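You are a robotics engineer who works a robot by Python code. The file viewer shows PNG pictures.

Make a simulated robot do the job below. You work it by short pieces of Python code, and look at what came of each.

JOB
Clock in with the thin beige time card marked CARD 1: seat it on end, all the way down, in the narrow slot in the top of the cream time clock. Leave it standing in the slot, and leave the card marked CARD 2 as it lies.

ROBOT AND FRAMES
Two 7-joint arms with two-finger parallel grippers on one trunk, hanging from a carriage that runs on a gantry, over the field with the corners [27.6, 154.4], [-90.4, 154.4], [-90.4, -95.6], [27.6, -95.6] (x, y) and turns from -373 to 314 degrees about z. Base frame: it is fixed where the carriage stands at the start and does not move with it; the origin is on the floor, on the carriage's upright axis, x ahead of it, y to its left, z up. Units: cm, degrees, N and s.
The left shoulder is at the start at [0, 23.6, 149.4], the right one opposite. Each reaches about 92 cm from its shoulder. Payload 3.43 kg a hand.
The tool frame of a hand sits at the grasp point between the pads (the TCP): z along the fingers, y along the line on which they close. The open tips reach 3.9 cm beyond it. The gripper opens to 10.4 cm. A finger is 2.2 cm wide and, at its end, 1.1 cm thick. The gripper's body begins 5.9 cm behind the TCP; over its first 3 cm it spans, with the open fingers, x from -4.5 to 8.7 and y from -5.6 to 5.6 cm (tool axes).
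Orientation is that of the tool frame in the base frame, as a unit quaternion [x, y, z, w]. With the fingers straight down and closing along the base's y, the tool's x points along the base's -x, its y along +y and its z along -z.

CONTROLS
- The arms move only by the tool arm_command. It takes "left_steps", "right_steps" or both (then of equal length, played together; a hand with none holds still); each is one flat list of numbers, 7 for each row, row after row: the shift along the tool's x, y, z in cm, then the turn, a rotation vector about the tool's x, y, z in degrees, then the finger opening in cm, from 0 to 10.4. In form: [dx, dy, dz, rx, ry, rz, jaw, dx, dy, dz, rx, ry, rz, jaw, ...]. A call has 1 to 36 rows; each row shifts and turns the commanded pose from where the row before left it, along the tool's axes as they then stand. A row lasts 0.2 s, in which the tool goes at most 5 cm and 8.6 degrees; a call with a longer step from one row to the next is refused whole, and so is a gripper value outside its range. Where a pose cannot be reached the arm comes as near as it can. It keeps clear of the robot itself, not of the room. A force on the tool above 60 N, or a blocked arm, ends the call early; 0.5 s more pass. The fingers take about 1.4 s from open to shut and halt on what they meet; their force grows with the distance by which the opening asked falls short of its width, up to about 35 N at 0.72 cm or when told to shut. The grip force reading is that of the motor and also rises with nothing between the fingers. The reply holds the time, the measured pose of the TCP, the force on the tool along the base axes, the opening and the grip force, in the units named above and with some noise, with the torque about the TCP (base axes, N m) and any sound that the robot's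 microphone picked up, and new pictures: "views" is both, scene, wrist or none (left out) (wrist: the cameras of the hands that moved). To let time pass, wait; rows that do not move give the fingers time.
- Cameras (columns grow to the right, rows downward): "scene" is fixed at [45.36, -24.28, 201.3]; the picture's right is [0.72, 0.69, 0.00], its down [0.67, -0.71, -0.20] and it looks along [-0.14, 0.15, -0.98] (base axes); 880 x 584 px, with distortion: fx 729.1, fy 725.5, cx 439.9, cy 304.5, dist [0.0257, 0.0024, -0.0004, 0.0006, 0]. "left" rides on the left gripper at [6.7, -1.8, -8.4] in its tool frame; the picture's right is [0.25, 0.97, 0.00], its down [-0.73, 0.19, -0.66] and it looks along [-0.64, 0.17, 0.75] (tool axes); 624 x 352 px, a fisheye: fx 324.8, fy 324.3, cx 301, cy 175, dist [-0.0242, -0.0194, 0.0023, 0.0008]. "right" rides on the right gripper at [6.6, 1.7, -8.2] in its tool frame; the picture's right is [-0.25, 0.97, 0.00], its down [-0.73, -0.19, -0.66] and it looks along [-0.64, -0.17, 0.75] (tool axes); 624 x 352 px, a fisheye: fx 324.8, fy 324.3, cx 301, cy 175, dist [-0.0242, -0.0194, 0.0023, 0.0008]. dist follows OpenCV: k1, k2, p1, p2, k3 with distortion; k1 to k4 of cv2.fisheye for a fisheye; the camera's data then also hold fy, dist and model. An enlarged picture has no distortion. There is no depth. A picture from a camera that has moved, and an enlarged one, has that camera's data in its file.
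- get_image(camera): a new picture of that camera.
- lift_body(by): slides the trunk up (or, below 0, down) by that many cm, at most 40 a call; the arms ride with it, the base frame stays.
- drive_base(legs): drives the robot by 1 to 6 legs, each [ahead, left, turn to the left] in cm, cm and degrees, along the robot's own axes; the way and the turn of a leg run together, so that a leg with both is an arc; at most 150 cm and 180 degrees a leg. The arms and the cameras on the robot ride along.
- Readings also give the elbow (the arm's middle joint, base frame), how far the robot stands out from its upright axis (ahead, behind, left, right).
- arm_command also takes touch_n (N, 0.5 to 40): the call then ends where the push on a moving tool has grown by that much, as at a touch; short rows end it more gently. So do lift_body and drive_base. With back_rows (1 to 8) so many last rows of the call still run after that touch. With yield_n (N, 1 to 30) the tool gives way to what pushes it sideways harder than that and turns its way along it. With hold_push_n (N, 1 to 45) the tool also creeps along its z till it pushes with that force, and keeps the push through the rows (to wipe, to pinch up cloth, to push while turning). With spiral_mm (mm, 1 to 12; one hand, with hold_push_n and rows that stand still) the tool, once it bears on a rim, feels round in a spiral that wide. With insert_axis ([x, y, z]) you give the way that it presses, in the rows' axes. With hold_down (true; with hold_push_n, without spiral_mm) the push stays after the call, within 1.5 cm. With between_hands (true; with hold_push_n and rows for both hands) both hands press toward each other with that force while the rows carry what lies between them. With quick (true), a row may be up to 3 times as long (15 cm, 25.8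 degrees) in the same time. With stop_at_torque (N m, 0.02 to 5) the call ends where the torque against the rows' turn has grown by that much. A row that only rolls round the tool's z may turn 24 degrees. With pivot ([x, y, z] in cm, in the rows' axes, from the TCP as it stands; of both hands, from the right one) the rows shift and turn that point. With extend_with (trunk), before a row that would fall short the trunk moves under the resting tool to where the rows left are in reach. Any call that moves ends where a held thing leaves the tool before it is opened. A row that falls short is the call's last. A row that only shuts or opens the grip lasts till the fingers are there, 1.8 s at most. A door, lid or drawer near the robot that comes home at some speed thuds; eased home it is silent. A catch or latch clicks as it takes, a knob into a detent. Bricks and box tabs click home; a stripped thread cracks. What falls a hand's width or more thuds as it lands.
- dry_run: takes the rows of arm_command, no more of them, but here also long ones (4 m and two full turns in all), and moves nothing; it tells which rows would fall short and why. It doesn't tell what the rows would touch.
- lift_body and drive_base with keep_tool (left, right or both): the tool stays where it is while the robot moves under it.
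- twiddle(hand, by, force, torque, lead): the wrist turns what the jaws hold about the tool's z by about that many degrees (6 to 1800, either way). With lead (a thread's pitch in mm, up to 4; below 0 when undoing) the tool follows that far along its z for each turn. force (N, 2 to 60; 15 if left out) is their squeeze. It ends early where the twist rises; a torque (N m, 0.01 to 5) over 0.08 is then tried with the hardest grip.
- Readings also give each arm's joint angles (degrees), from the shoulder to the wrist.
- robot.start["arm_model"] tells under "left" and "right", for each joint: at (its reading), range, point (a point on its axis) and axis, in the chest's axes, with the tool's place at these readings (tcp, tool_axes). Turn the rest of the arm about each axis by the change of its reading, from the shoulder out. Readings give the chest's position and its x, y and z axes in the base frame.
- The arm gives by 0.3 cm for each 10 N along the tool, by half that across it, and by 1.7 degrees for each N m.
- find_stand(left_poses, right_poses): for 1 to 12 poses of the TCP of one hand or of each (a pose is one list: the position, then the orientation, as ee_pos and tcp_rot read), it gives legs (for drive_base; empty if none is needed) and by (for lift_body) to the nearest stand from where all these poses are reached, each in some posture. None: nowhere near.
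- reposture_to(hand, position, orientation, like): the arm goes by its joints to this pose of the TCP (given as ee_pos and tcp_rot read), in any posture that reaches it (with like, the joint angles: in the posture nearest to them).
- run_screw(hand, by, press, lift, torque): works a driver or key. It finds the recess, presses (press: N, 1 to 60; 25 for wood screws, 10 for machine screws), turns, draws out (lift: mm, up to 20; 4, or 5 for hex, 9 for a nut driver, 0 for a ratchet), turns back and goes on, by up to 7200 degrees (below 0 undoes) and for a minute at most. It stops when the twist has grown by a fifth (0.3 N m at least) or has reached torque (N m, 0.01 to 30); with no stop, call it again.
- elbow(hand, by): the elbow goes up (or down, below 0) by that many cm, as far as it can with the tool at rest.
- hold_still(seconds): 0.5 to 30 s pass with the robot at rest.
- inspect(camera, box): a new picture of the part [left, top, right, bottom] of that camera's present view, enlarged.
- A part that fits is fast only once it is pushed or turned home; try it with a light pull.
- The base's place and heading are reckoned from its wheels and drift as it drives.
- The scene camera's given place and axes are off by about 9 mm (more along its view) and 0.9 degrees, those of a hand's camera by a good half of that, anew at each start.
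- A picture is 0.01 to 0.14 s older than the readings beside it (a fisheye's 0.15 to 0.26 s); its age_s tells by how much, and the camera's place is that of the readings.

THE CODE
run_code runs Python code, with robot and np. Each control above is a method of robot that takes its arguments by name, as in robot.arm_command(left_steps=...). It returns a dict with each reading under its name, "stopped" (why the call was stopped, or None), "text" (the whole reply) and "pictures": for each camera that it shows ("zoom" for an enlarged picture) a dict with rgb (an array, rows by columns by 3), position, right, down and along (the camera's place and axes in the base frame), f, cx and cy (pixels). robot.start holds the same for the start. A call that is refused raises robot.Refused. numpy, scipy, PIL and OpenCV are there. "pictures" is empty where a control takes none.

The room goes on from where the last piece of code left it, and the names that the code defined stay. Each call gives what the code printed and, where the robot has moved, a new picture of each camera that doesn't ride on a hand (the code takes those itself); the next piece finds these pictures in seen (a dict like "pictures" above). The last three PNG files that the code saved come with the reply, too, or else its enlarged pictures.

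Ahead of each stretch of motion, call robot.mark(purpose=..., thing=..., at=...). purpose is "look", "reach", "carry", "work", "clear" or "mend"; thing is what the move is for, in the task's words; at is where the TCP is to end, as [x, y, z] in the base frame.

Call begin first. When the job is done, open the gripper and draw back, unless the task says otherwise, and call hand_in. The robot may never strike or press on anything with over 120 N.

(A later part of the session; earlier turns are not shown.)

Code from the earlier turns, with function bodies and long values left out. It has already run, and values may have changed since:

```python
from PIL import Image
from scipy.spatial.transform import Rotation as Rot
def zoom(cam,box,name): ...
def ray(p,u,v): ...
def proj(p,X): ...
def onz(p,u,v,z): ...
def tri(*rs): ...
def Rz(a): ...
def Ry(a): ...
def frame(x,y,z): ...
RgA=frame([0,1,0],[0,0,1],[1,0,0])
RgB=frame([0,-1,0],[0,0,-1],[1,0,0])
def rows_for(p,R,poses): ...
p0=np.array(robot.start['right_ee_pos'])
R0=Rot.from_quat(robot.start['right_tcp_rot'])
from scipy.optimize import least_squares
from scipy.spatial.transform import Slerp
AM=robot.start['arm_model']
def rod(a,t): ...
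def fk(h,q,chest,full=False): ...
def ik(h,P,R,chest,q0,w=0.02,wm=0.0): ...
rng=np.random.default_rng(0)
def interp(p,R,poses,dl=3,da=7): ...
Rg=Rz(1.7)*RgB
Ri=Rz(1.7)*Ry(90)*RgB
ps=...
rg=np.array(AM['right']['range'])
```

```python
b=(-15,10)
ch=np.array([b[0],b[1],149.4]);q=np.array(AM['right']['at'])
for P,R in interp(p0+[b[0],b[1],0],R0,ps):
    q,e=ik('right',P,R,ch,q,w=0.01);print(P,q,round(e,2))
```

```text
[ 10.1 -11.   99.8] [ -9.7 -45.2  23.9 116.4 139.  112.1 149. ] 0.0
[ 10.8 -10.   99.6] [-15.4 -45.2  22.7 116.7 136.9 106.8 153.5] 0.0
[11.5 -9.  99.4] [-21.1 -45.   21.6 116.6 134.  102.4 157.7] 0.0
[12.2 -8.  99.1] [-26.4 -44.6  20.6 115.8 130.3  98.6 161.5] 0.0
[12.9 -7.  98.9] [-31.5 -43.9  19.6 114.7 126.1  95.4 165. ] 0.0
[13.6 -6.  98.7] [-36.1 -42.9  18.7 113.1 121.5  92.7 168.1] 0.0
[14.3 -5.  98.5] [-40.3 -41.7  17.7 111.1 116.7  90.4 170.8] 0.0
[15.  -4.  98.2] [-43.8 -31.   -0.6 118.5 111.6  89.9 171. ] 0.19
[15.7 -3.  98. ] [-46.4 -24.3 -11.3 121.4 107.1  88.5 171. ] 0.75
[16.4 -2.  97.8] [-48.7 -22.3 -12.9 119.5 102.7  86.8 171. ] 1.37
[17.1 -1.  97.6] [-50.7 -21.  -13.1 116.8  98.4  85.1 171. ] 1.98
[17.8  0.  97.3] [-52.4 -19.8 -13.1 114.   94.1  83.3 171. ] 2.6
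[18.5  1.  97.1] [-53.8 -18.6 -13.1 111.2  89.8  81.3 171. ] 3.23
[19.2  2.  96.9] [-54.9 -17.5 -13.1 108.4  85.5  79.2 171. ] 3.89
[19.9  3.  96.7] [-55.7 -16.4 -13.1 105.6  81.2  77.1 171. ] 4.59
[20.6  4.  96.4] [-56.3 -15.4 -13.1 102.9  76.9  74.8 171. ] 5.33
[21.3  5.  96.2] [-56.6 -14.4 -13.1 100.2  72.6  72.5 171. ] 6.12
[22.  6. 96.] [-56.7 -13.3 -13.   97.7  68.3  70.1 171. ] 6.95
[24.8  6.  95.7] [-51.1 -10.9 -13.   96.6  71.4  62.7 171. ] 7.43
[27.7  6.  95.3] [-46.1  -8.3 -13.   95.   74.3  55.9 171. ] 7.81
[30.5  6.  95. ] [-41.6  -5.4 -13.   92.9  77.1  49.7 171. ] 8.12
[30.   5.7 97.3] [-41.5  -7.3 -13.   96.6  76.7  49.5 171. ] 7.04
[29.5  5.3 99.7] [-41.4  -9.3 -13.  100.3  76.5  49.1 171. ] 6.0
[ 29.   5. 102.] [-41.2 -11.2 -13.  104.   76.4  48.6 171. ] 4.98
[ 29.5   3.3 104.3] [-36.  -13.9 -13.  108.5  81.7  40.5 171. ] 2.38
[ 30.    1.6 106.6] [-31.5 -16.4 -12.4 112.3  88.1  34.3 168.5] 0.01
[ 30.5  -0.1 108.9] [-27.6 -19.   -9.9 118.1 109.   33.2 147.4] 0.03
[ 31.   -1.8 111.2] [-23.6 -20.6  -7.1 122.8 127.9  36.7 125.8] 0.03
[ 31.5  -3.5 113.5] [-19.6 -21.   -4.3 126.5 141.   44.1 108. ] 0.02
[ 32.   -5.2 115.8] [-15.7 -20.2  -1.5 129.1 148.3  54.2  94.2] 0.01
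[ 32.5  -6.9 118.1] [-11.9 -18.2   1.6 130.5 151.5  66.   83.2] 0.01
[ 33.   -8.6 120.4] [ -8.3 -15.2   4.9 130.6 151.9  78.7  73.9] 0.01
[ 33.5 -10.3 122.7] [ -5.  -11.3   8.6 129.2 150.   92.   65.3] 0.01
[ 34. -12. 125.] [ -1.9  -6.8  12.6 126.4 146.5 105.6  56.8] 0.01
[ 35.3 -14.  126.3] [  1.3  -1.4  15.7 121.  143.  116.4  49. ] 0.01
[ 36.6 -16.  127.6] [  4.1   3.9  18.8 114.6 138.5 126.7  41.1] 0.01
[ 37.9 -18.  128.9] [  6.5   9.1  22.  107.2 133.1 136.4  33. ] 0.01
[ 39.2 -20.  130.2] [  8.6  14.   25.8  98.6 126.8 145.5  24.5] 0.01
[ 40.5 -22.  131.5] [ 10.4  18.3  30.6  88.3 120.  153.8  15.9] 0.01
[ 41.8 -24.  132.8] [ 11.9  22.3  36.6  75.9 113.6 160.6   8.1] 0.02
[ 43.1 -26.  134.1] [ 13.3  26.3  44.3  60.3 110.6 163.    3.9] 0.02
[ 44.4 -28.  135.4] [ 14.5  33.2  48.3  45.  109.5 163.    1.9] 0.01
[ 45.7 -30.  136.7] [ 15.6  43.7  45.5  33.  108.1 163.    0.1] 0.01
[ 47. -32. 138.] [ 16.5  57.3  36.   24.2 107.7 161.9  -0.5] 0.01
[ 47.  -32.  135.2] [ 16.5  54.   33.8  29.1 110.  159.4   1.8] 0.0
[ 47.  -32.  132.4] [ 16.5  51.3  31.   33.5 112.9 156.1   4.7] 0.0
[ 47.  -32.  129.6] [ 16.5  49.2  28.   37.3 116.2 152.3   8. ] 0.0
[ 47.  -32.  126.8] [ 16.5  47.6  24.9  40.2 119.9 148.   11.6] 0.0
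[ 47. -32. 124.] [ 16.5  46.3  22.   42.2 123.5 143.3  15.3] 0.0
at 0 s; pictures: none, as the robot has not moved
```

```python
Rg=Rz(1.7)*RgA;Ri=Rz(1.7)*Ry(90)*RgA
ps=[([23,6,97],Rg),([30.5,6,95],Rg),([29,5,102],Rg),([34,-12,125],Rz(1.7)*Ry(45)*RgA),([47,-32,136],Ri),([47,-32,123],Ri)]
for b in [(-10,0,0),(-15,0,0),(-18,0,0),(-15,-4,0),(-12,-8,0),(-15,0,4),(-18,5,0),(-20,0,0)]:
    ch=np.array([b[0],b[1],149.4+b[2]]);q=np.array(AM['right']['at']);Q=[];E=[]
    for P,R in interp(p0+b,R0,ps):
        q,e=ik('right',P,R,ch,q,w=0.01);Q.append(q);E.append(e)
    Q=np.array(Q);print(b,'err',round(max(E),2),'margin',np.minimum(Q.min(0)-rg[:,0],rg[:,1]-Q.max(0)))
    r=robot.dry_run(right_steps=rows_for(p0+b,R0,[(p,R,3) for p,R in ps]));print('   ',r['text'])
```

```text
(-10, 0, 0) err 50.66 margin [89.6 18.7  1.   1.   1.   1.   1. ]
    right hand would fall short: row 1, 2, 3, 4, 5, 6 (row 1: joint 5, 7 at its end (1 is at the shoulder); short by 23.7 cm and 96.0 degrees; another posture of the arm reaches the last pose; with extend_with the robot looks for a place from which the rows are in reach)
(-15, 0, 0) err 50.54 margin [92.1 20.2  1.   5.2  1.   1.   1. ]
    right hand would fall short: row 1, 2, 3, 4, 5, 6 (row 1: joint 5, 7 at its end (1 is at the shoulder); short by 25.0 cm and 96.0 degrees; another posture of the arm reaches the last pose; with extend_with the robot looks for a place from which the rows are in reach)
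(-18, 0, 0) err 50.52 margin [92.8 21.1  1.   9.4  1.   1.   1. ]
    right hand would fall short: row 1, 2, 3, 4, 5, 6 (row 1: joint 5, 7 at its end (1 is at the shoulder); short by 26.0 cm and 95.0 degrees; another posture of the arm reaches the last pose; with extend_with the robot looks for a place from which the rows are in reach)
(-15, -4, 0) err 51.93 margin [85.9 20.4  1.   7.2  1.   1.   1. ]
    right hand would fall short: row 1, 2, 3, 4, 5, 6 (row 1: joint 5, 7 at its end (1 is at the shoulder); short by 28.3 cm and 97.0 degrees; another posture of the arm reaches the last pose; with extend_with the robot looks for a place from which the rows are in reach)
(-12, -8, 0) err 53.45 margin [76.  20.3  1.   5.6  1.   1.   1. ]
    right hand would fall short: row 1, 2, 3, 4, 5, 6 (row 1: joint 7 at its end (1 is at the shoulder); short by 31.2 cm and 99.0 degrees; another posture of the arm reaches the last pose; with extend_with the robot looks for a place from which the rows are in reach)
(-15, 0, 4) err 51.91 margin [92.7 20.5  1.   8.   1.   1.   1. ]
    right hand would fall short: row 1, 2, 3, 4, 5, 6 (row 1: joint 5, 7 at its end (1 is at the shoulder); short by 25.6 cm and 96.0 degrees; another posture of the arm reaches the last pose; with extend_with the robot looks for a place from which the rows are in reach)
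(-18, 5, 0) err 48.83 margin [91.6 20.9  1.   7.8  1.   1.   1. ]
    right hand would fall short: row 1, 2, 3, 4, 5, 6 (row 1: joint 5 at its end (1 is at the shoulder); short by 22.7 cm and 95.0 degrees; another posture of the arm reaches the last pose; with extend_with the robot looks for a place from which the rows are in reach)
(-20, 0, 0) err 50.54 margin [93.2 21.4  1.  12.2  1.   1.   1. ]
    right hand would fall short: row 1, 2, 3, 4, 5, 6 (row 1: joint 5, 7 at its end (1 is at the shoulder); short by 26.9 cm and 95.0 degrees; another posture of the arm reaches the last pose; with extend_with the robot looks for a place from which the rows are in reach)
at 0 s; pictures: scene
```

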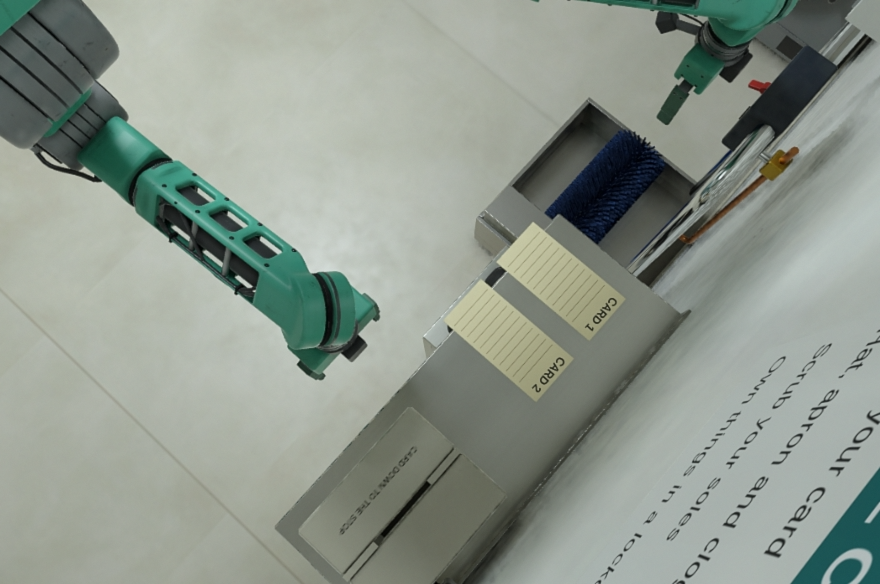

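```python
for b in [(-10,0,0),(-15,0,0),(-18,0,0),(-15,-4,0),(-12,-8,0),(-15,0,4),(-18,5,0),(-20,0,0),(-20,5,0)]:
    ch=np.array([b[0],b[1],149.4+b[2]]);Q=[];E=[]
    q,e=ik('right',np.array(ps[0][0]),Rg,ch,np.array([-50,-20,20,55,40,70,30]),w=0.003)
    qs=q.copy()
    for P,R in interp(np.array(ps[0][0]),Rg,ps[1:]):
        q,e=ik('right',P,R,ch,q,w=0.01);Q.append(q);E.append(e)
    Q=np.array(Q);print(b,'err',round(max(E),2),'margin',np.minimum(Q.min(0)-rg[:,0],rg[:,1]-Q.max(0)));print('     ',qs,Q[-6],Q[-1])
```

```text
(-10, 0, 0) err 0.01 margin [42.9  4.4  1.   1.5 21.3 10.1  6.8]
      [-68.2 -19.3  25.   55.5  54.5  82.4   7.3] [   8.4   30.6   81.     3.5  114.9  153.9 -165.2] [   8.4   15.2   71.7   20.7  127.9  137.4 -152.2]
(-15, 0, 0) err 0.02 margin [50.3 12.2  1.   1.  19.3 18.9 14.7]
      [-60.2 -14.7  23.8  52.2  53.   73.9  12.1] [   7.7   47.7   60.7    3.   122.1  145.1 -157.3] [   7.7   33.1   55.3   15.4  132.6  130.6 -146.8]
(-18, 0, 0) err 0.02 margin [54.3 17.2  1.   1.  18.  25.2 19.9]
      [-56.  -11.2  22.8  49.6  51.7  69.6  15. ] [   7.4   59.8   45.5    3.   126.9  138.8 -152.1] [   7.4   45.5   42.2   13.   135.8  125.5 -143.3]
(-15, -4, 0) err 0.02 margin [47.  20.4  4.2  1.  24.1 18.1 17.8]
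      [-63.3  -6.7  21.4  46.   53.4  77.3  10.6] [   4.1   46.2   62.6    3.   121.5  145.9 -154.2] [   4.1   31.5   56.9   15.7  132.2  131.2 -143.6]
(-12, -8, 0) err 0.01 margin [40.5 24.1  5.8  1.7 30.2 12.1 16.5]
      [-69.9  -0.3  19.   41.2  54.2  84.5   7.5] [   0.4   35.1   75.5    3.7  116.6  151.9 -155.5] [   0.4   20.    67.3   19.5  129.   135.9 -143.1]
(-15, 0, 4) err 0.02 margin [50.3 13.9  3.4  1.  17.2 25.7 19.8]
      [-60.2  -5.9  16.9  43.   48.6  76.7  18.8] [   7.7   42.6   62.5    3.   127.3  138.3 -152.2] [   7.7   31.3   55.    12.7  137.5  122.8 -142. ]
(-18, 5, 0) err 0.03 margin [59.6  5.6  1.   1.  12.1 27.3 17. ]
      [-50.8 -19.7  24.7  56.2  49.9  64.4  18.5] [  11.7   63.8   40.5    3.   128.4  136.7 -155. ] [  11.7   49.4   37.8   12.4  136.8  123.8 -146.5]
(-20, 0, 0) err 0.03 margin [56.7 20.7  1.6  1.  17.1 30.5 23.8]
      [-53.3  -8.5  21.9  47.6  50.7  67.   17. ] [   7.2   70.1   32.4    3.   130.7  133.5 -148.2] [   7.2   55.6   30.9   11.4  138.5  121.1 -140.4]
(-20, 5, 0) err 0.05 margin [62.1  8.9  1.   1.  11.5 32.8 21.2]
      [-48.  -17.   24.1  54.2  48.7  61.7  20.5] [  11.3   75.    25.5    3.6  132.2  131.2 -150.8] [  11.3   60.4   24.9   11.3  139.6  119.2 -143.4]
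at 0 s; pictures: none, as the robot has not moved
```

```python
for b in [(-15,0,0),(-17,3,0)]:
    ch=np.array([b[0],b[1],149.4]);qa=np.array(AM['right']['at'])
    pre=np.array([22,6,98.])
    qb,e=ik('right',pre,Rg,ch,np.array([-50,-20,20,55,40,70,30]),w=0.003)
    way=[]
    for s in np.linspace(0,1,13)[1:]:
        P,T=fk('right',qa+(qb-qa)*s,ch);way.append((P,Rot.from_matrix(T)))
        print(P,'tip',P+3.9*T[:,2],'z',T[:,2],'x',T[:,0])
    r=robot.dry_run(right_steps=rows_for(p0+b,R0,[(p,R,3) for p,R in way+ps[1:]]));print('   ',r['text'])
```

```text
[ 10.8 -23.1  98. ] tip [ 10.8 -23.7  94.1] z [ 0.  -0.2 -1. ] x [-1.  -0.3  0. ]
[ 12.3 -23.9  96.5] tip [ 12.5 -25.1  92.8] z [ 0.1 -0.3 -1. ] x [-0.8 -0.6  0.1]
[ 14.1 -24.3  95.6] tip [ 14.6 -26.   92.1] z [ 0.1 -0.4 -0.9] x [-0.6 -0.8  0.3]
[ 16.2 -24.   95.1] tip [ 17.1 -26.1  92. ] z [ 0.2 -0.5 -0.8] x [-0.3 -0.8  0.5]
[ 18.3 -22.9  95.1] tip [ 19.7 -25.3  92.3] z [ 0.3 -0.6 -0.7] x [-0.  -0.8  0.6]
[ 20.5 -21.   95.4] tip [ 22.3 -23.5  93. ] z [ 0.5 -0.6 -0.6] x [ 0.2 -0.6  0.8]
[ 22.4 -18.2  95.9] tip [ 24.7 -20.7  94. ] z [ 0.6 -0.6 -0.5] x [ 0.4 -0.3  0.9]
[ 23.8 -14.6  96.5] tip [ 26.7 -16.8  95. ] z [ 0.7 -0.6 -0.4] x [0.5 0.1 0.9]
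[ 24.7 -10.2  97.1] tip [ 28.  -12.   96.1] z [ 0.8 -0.5 -0.3] x [0.5 0.4 0.8]
[24.8 -5.2 97.6] tip [28.4 -6.4 97. ] z [ 0.9 -0.3 -0.2] x [0.4 0.7 0.6]
[23.9  0.3 98. ] tip [27.8 -0.3 97.7] z [ 1.  -0.2 -0.1] x [0.2 0.9 0.3]
[22.  6. 98.] tip [25.9  6.1 98. ] z [1. 0. 0.] x [-0.  1.  0.]
    every row is in reach
[  8.8 -20.5  98. ] tip [  8.9 -21.1  94.2] z [ 0.  -0.2 -1. ] x [-1.  -0.3  0. ]
[ 10.4 -21.7  96.7] tip [ 10.7 -22.9  93. ] z [ 0.1 -0.3 -0.9] x [-0.8 -0.5  0.1]
[ 12.3 -22.3  95.9] tip [ 12.8 -24.1  92.4] z [ 0.1 -0.4 -0.9] x [-0.6 -0.7  0.3]
[ 14.4 -22.3  95.6] tip [ 15.3 -24.5  92.5] z [ 0.2 -0.6 -0.8] x [-0.4 -0.8  0.5]
[ 16.6 -21.6  95.7] tip [ 18. -24.  93.] z [ 0.4 -0.6 -0.7] x [-0.1 -0.8  0.6]
[ 18.9 -20.   96.1] tip [ 20.8 -22.5  93.8] z [ 0.5 -0.6 -0.6] x [ 0.2 -0.6  0.8]
[ 20.9 -17.4  96.7] tip [ 23.3 -19.9  94.8] z [ 0.6 -0.6 -0.5] x [ 0.4 -0.3  0.9]
[ 22.6 -14.   97.3] tip [ 25.5 -16.2  95.9] z [ 0.7 -0.6 -0.3] x [0.5 0.1 0.9]
[23.7 -9.8 97.8] tip [ 27.  -11.6  96.9] z [ 0.9 -0.5 -0.2] x [0.5 0.4 0.8]
[24.1 -4.9 98.2] tip [27.7 -6.2 97.6] z [ 0.9 -0.3 -0.1] x [0.3 0.7 0.6]
[23.5  0.4 98.3] tip [27.4 -0.2 98. ] z [ 1.  -0.2 -0.1] x [0.2 0.9 0.3]
[22.  6. 98.] tip [25.9  6.1 98. ] z [1. 0. 0.] x [-0.  1.  0.]
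    every row is in reach
at 0 s; pictures: scene
```

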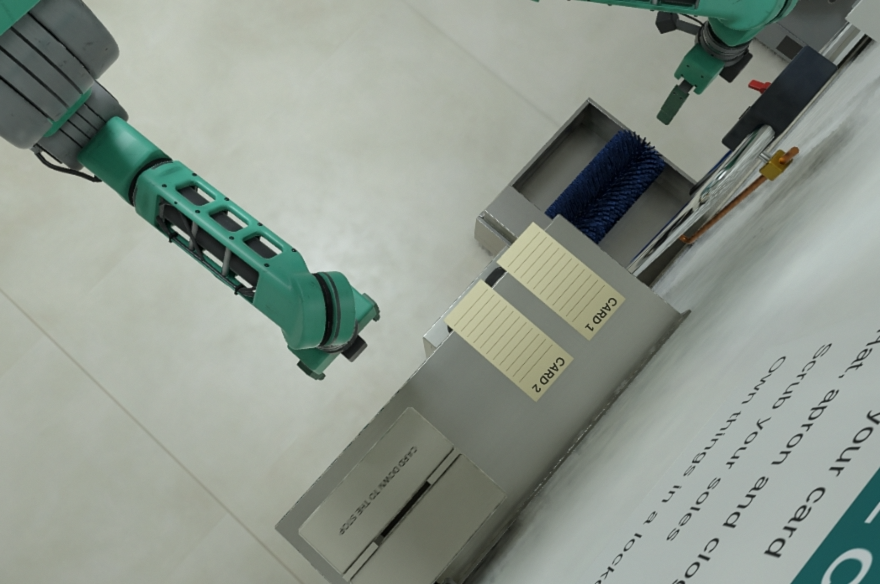

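```python
robot.mark(purpose='reach',thing='time card CARD 1',at=[9.4,-22,100])
S=robot.drive_base(legs=[[-15,0,0]])
print(S['text'])
def pose(S): return np.array(S['right_ee_pos'],float),Rot.from_quat(S['right_tcp_rot'])
def snap(name,cam='right'):
    r=robot.get_image(camera=cam);p=r['pictures'][cam]
    Image.fromarray(p['rgb']).resize((p['rgb'].shape[1]*2,p['rgb'].shape[0]*2),Image.LANCZOS).save(name+'.png')
    return p
H1=snap('h1');S1=S
L1=snap('l1','left')
```

```text
time_s: 1.5
left_ee_pos: [21.6, 42.1, 99.93]
left_tcp_rot: [0.0, 1.0, 0.0, -0.001]
left_contact_force: [0.6, 0.3, -0.2]
left_torque: [0.02, -0.02, 0.05]
left_gripper_width: 10.38
left_gripper_force: 0.1
left_joint angles: [26.4, -14.6, 28.5, 85.5, 43.0, -123.5, 16.6]
left_elbow: [-12.32, 25.0, 119.01]
right_ee_pos: [9.38, -21.94, 100.09]
right_tcp_rot: [0.0, 1.0, -0.001, -0.001]
right_contact_force: [0.6, -0.4, 0.2]
right_torque: [-0.02, 0.01, -0.02]
right_gripper_width: 10.38
right_gripper_force: 0.1
right_joint angles: [-3.7, -44.7, 25.2, 115.2, 140.4, 117.8, 144.1]
right_elbow: [-28.56, -24.26, 121.1]
trunk travel left (down, up): [-58.7, 5.3]
robot x, y, heading: [-15.28, 0.07, 0.3]
stands out: [42.3, 19.0, 48.5, 31.1]
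chest position: [-15.25, 0.03, 149.34]
chest axes: [[1.0, 0.0022, 0.0001], [-0.0022, 1.0, 0.0], [-0.0001, 0.0, 1.0]]
at 2 s; pictures: scene, h1.png, l1.png
```

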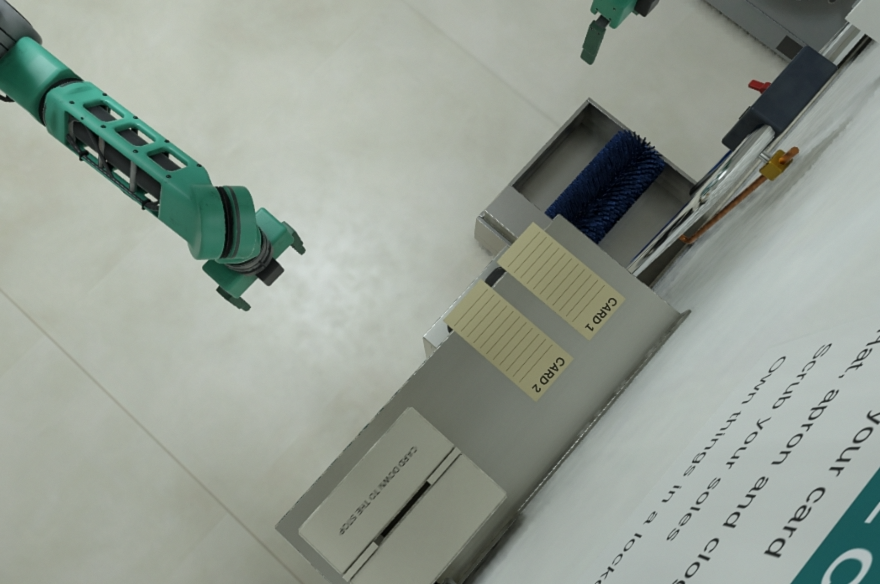

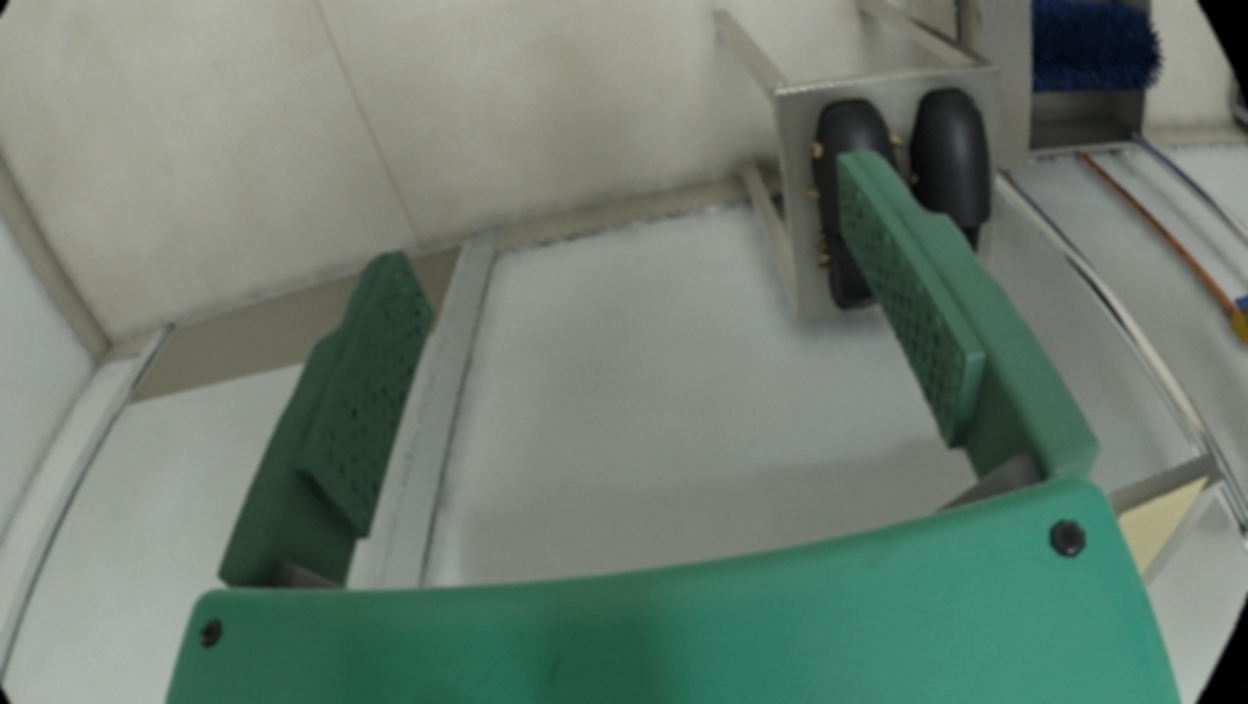

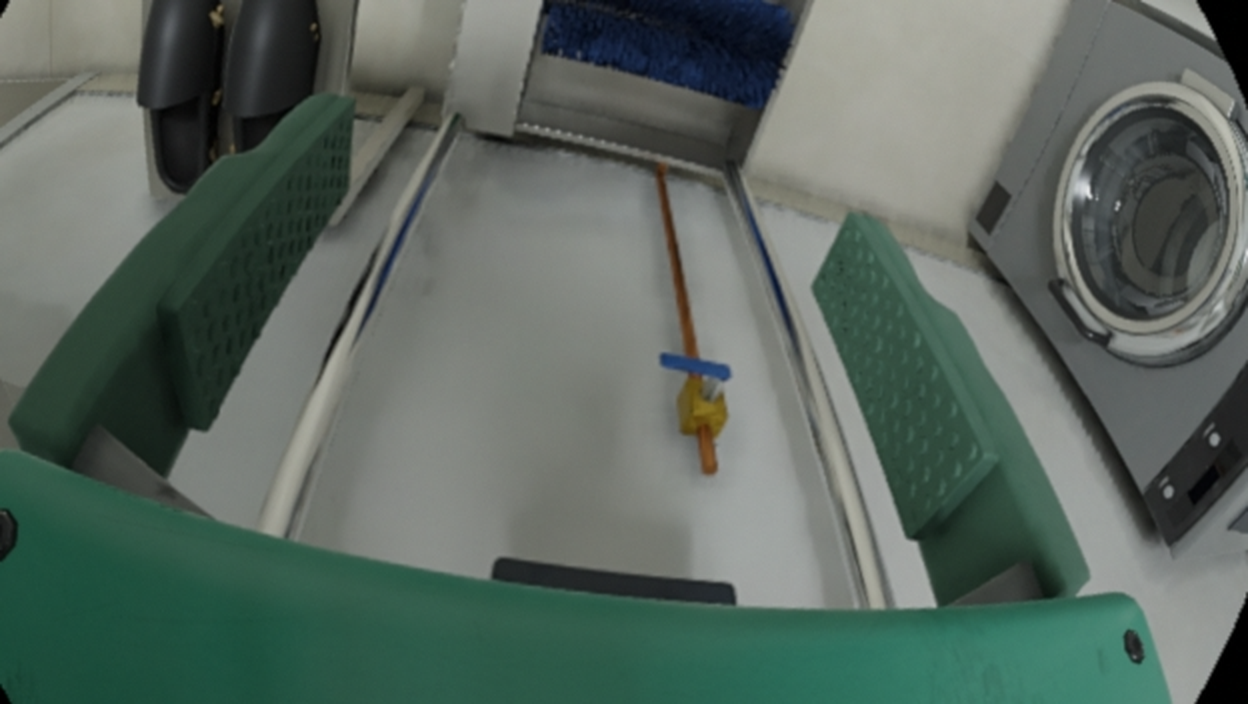

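```python
np.set_printoptions(precision=2,suppress=True,linewidth=150)
Fa=zoom('right',[100,110,270,280],'fa')
Fb=zoom('right',[390,60,560,230],'fb')
Zh1=zoom('scene',[195,195,325,320],'zh1')
def meanpose(n=8):
    ps_=[];Rs=[];cp=[];cR=[]
    for i in range(n):
        r=robot.get_image(camera='right')
        if i==0: print(r.keys())
        p=r['pictures']['right'];cp.append(p['position']);cR.append(frame(p['right'],p['down'],p['along']))
    print(np.array(cp))
meanpose(3)
p1,R1=pose(S)
ch=np.array(S['chest position']);qa=np.array(S['right_joint angles'])
pre=np.array([22,5.5,99.])
qb,e=ik('right',pre,Rg,ch,np.array([-50,-20,20,55,40,70,30]),w=0.003)
N=33
ss=np.linspace(0,1,N+1)[1:]
way=[(p1+(pre-p1)*s,Rot.from_matrix(fk('right',qa+(qb-qa)*s,ch)[1]),10.4+(3.5-10.4)*min(1,s*1.5)) for s in ss]
way[-1]=(pre,Rg,3.5)
rows=rows_for(p1,R1,way);A=np.array(rows).reshape(-1,7)
print(np.linalg.norm(A[:,3:6],axis=1))
print(robot.dry_run(right_steps=rows)['text'])
print(robot.dry_run(right_steps=rows_for(p1,R1,way[2::3]+[(p,R,3) for p,R in ps[1:]]))['text'])
```

```text
fa (624, 624, 3) {'position': array([  2.82, -20.14, 108.16]), 'right': array([0.25, 0.97, 0.  ]), 'down': array([ 0.73, -0.19,  0.66]), 'along': array([ 0.64, -0.16, -0.75]), 'f': 936.7, 'cx': 713.8, 'cy': 237.1, 'age_s': 0.206}
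fb (624, 624, 3) {'position': array([  2.82, -20.14, 108.16]), 'right': array([0.25, 0.97, 0.  ]), 'down': array([ 0.73, -0.19,  0.66]), 'along': array([ 0.64, -0.16, -0.75]), 'f': 717.3, 'cx': -202.7, 'cy': 413.0, 'age_s': 0.206}
zh1 (580, 880, 3) {'position': array([ 45.36, -24.28, 201.3 ]), 'right': array([0.72, 0.69, 0.  ]), 'down': array([ 0.67, -0.71, -0.2 ]), 'along': array([-0.14,  0.15, -0.98]), 'f': 3370.9, 'cx': 1270.0, 'cy': 508.1, 'age_s': 0.122}
dict_keys(['stopped', 'text', 'taken', 'pictures'])
[[  2.82 -20.14 108.16]
 [  2.82 -20.14 108.16]
 [  2.82 -20.14 108.16]]
[6.98 7.2  7.27 7.34 7.41 7.47 7.53 7.58 7.63 7.68 7.72 7.76 7.79 7.82 7.85 7.87 7.9  7.91 7.93 7.94 7.96 7.97 7.97 7.98 7.98 7.99 7.99 7.99 7.99
 7.99 7.99 7.99 7.99]
every row is in reach
every row is in reach
at 2 s; pictures: scene, fa.png, fb.png, zh1.png
```

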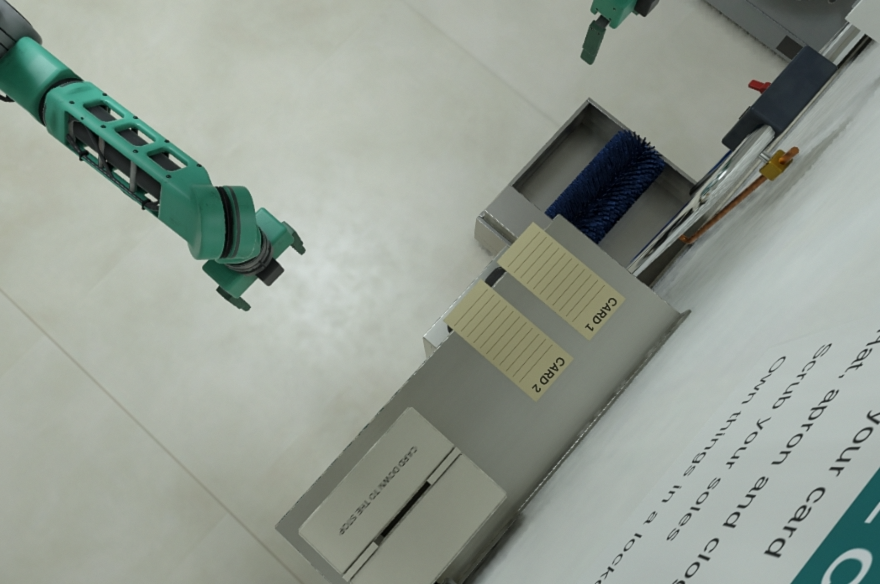

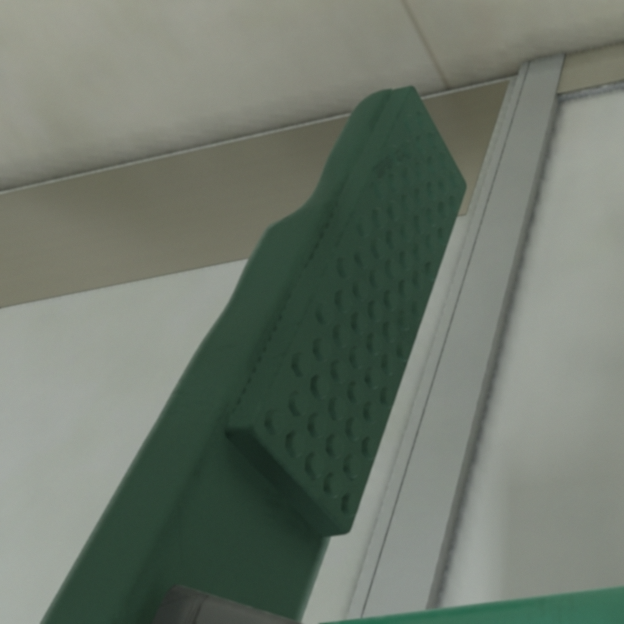

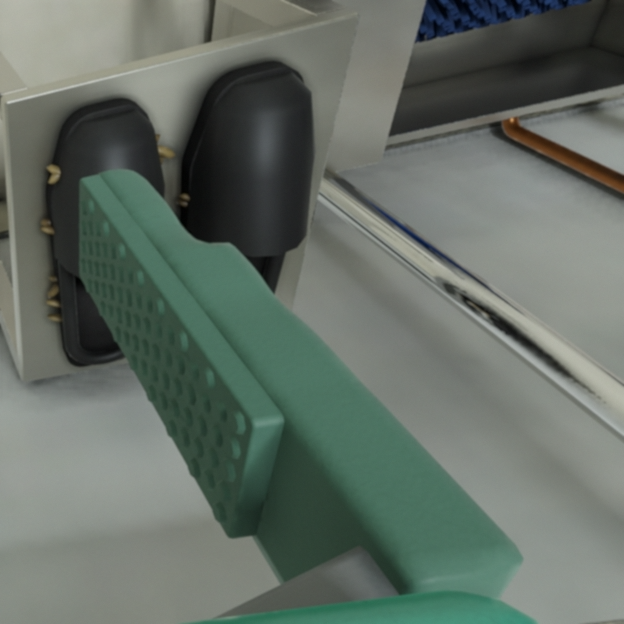

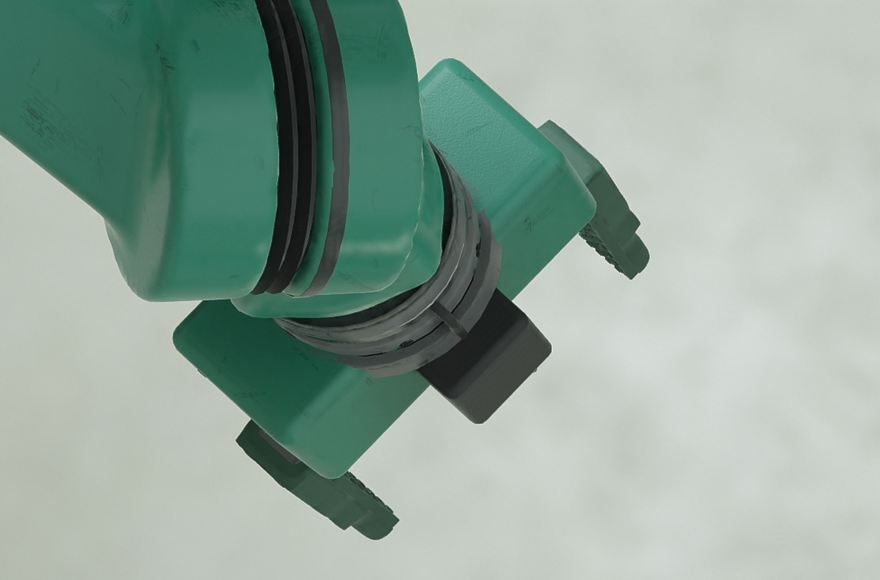

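```python
robot.mark(purpose='reach',thing='time card CARD 1',at=[float(v) for v in pre])
S=robot.arm_command(right_steps=rows);S2=S
cmdP,cmdR=pre.copy(),Rg
def show(S): print(S['stopped'],'\n'.join(l for l in S['text'].split('\n') if not l.startswith('left')))
show(S)
H2=snap('h2')
```

```text
None time_s: 8.5
right_ee_pos: [21.93, 5.58, 98.9]
right_tcp_rot: [0.492, 0.507, 0.509, 0.493]
right_contact_force: [0.2, -0.1, 0.8]
right_torque: [0.02, -0.01, -0.01]
right_gripper_width: 3.52
right_gripper_force: 0.1
right_joint angles: [-61.0, -21.2, 30.2, 54.7, 54.4, 74.1, 9.4]
right_elbow: [-14.57, -23.26, 119.05]
right joints allow a turn about the tool's z of: [160.0, -190.0]
trunk travel left (down, up): [-58.7, 5.3]
robot x, y, heading: [-15.32, 0.06, 0.3]
stands out: [42.3, 11.7, 48.5, 37.1]
chest position: [-15.3, 0.02, 149.34]
chest axes: [[1.0, 0.0022, 0.0], [-0.0022, 1.0, 0.0], [0.0, 0.0, 1.0]]
at 9 s; pictures: scene, h2.png
```

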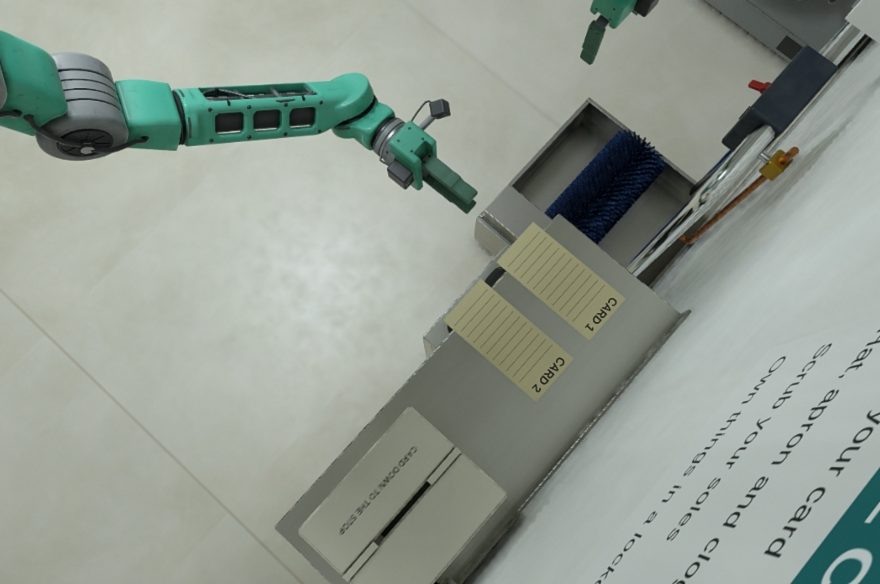

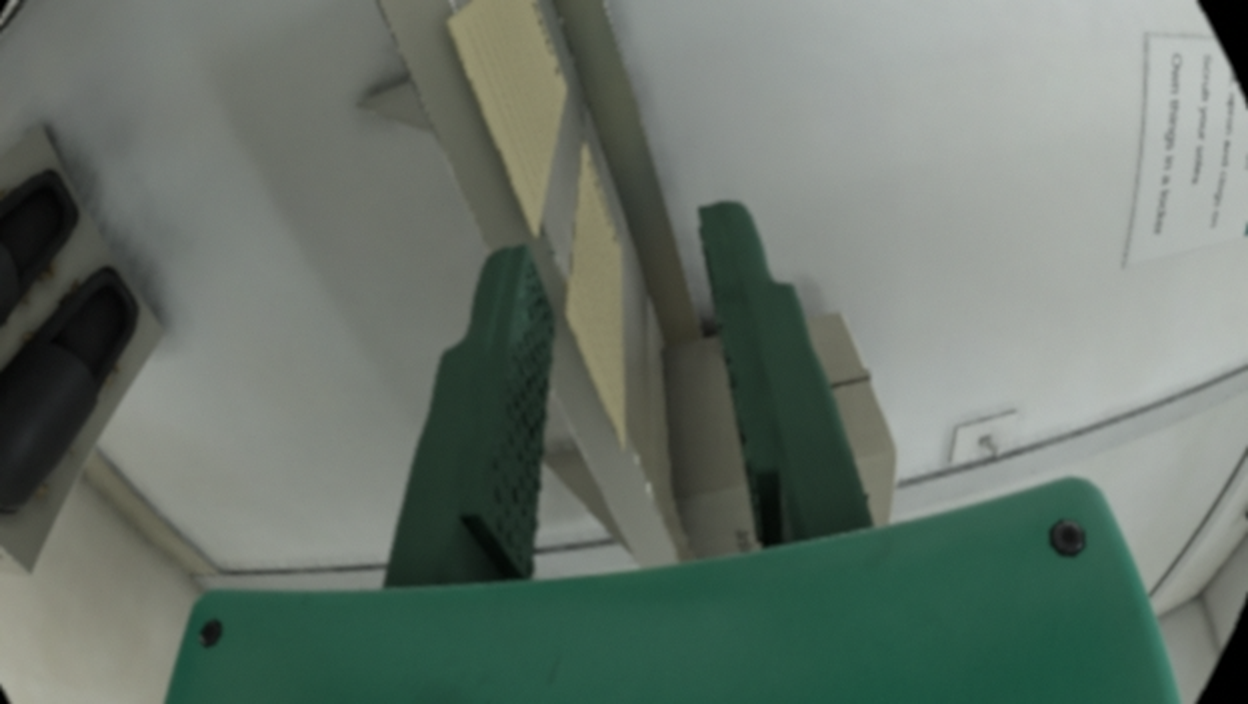

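```python
Ga=zoom('right',[195,0,325,130],'ga')
Gb=zoom('right',[240,90,385,235],'gb')
Gc=zoom('right',[360,145,480,265],'gc')
```

```text
ga (624, 624, 3) {'position': array([ 13.58,  11.88, 100.62]), 'right': array([ 0.  , -0.26,  0.97]), 'down': array([-0.63, -0.75, -0.2 ]), 'along': array([ 0.77, -0.61, -0.16]), 'f': 1258.3, 'cx': 501.3, 'cy': 799.8, 'age_s': 0.221}
gb (624, 624, 3) {'position': array([ 13.58,  11.88, 100.62]), 'right': array([ 0.  , -0.26,  0.97]), 'down': array([-0.63, -0.75, -0.2 ]), 'along': array([ 0.77, -0.61, -0.16]), 'f': 1334.0, 'cx': 260.5, 'cy': 367.5, 'age_s': 0.221}
gc (624, 624, 3) {'position': array([ 13.58,  11.88, 100.62]), 'right': array([ 0.  , -0.26,  0.97]), 'down': array([-0.63, -0.75, -0.2 ]), 'along': array([ 0.77, -0.61, -0.16]), 'f': 1358.6, 'cx': -250.9, 'cy': 162.5, 'age_s': 0.221}
at 9 s; pictures: ga.png, gb.png, gc.png
```

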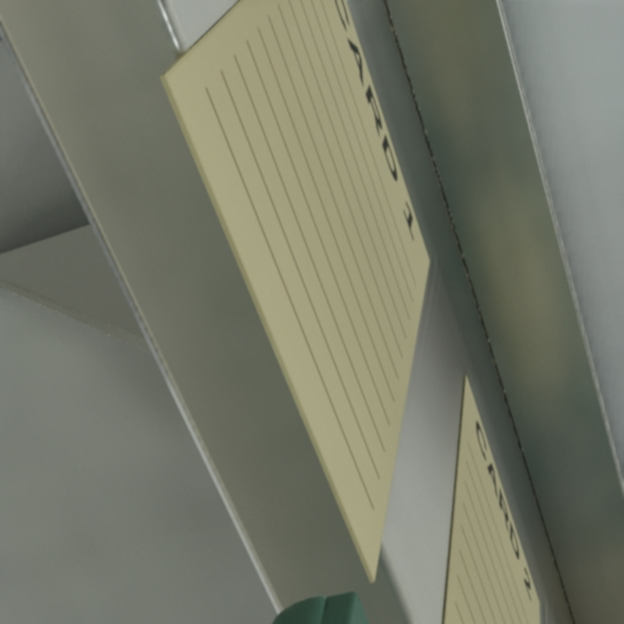

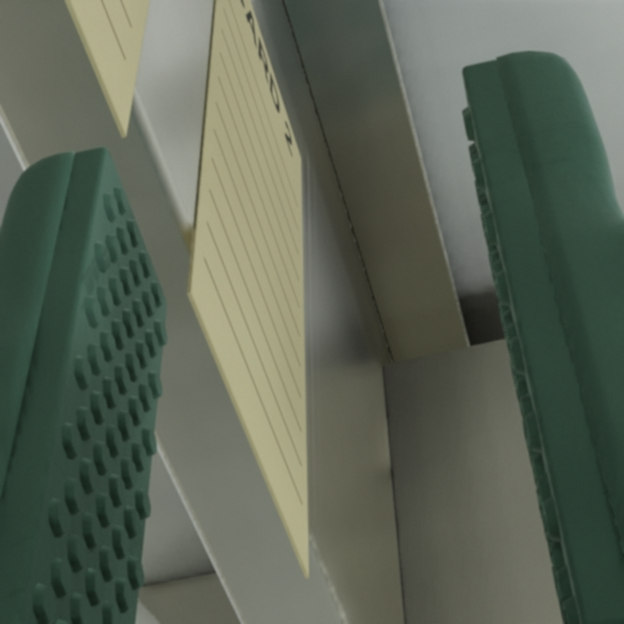

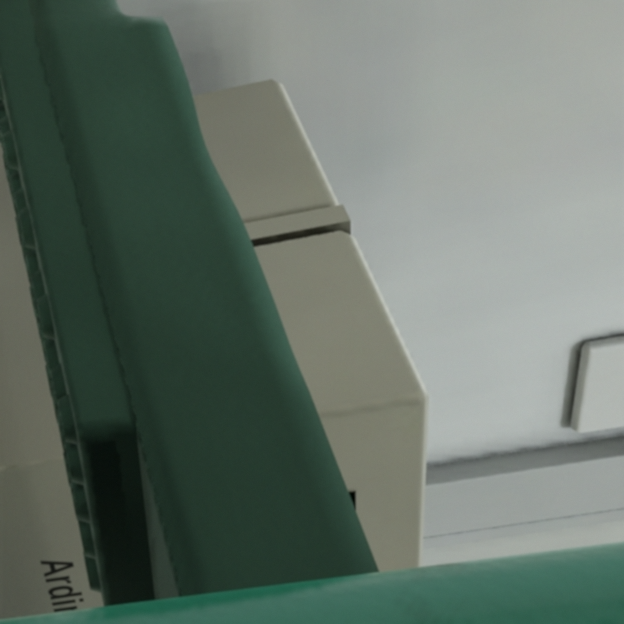

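```python
Gd=zoom('scene',[410,150,560,275],'gd')
Ge=zoom('right',[220,150,400,330],'ge')
Gf=zoom('right',[395,150,455,210],'gf')
```

```text
gd (580, 880, 3) {'position': array([ 45.36, -24.28, 201.3 ]), 'right': array([0.72, 0.69, 0.  ]), 'down': array([ 0.67, -0.71, -0.2 ]), 'along': array([-0.14,  0.15, -0.98]), 'f': 3373.2, 'cx': 231.5, 'cy': 717.2, 'age_s': 0.104}
ge (624, 624, 3) {'position': array([ 13.58,  11.88, 100.62]), 'right': array([ 0.  , -0.26,  0.97]), 'down': array([-0.63, -0.75, -0.2 ]), 'along': array([ 0.77, -0.61, -0.16]), 'f': 996.2, 'cx': 278.4, 'cy': 81.1, 'age_s': 0.221}
gf (624, 624, 3) {'position': array([ 13.58,  11.88, 100.62]), 'right': array([ 0.  , -0.26,  0.97]), 'down': array([-0.63, -0.75, -0.2 ]), 'along': array([ 0.77, -0.61, -0.16]), 'f': 2327.8, 'cx': -640.3, 'cy': 272.3, 'age_s': 0.221}
at 9 s; pictures: gd.png, ge.png, gf.png
```

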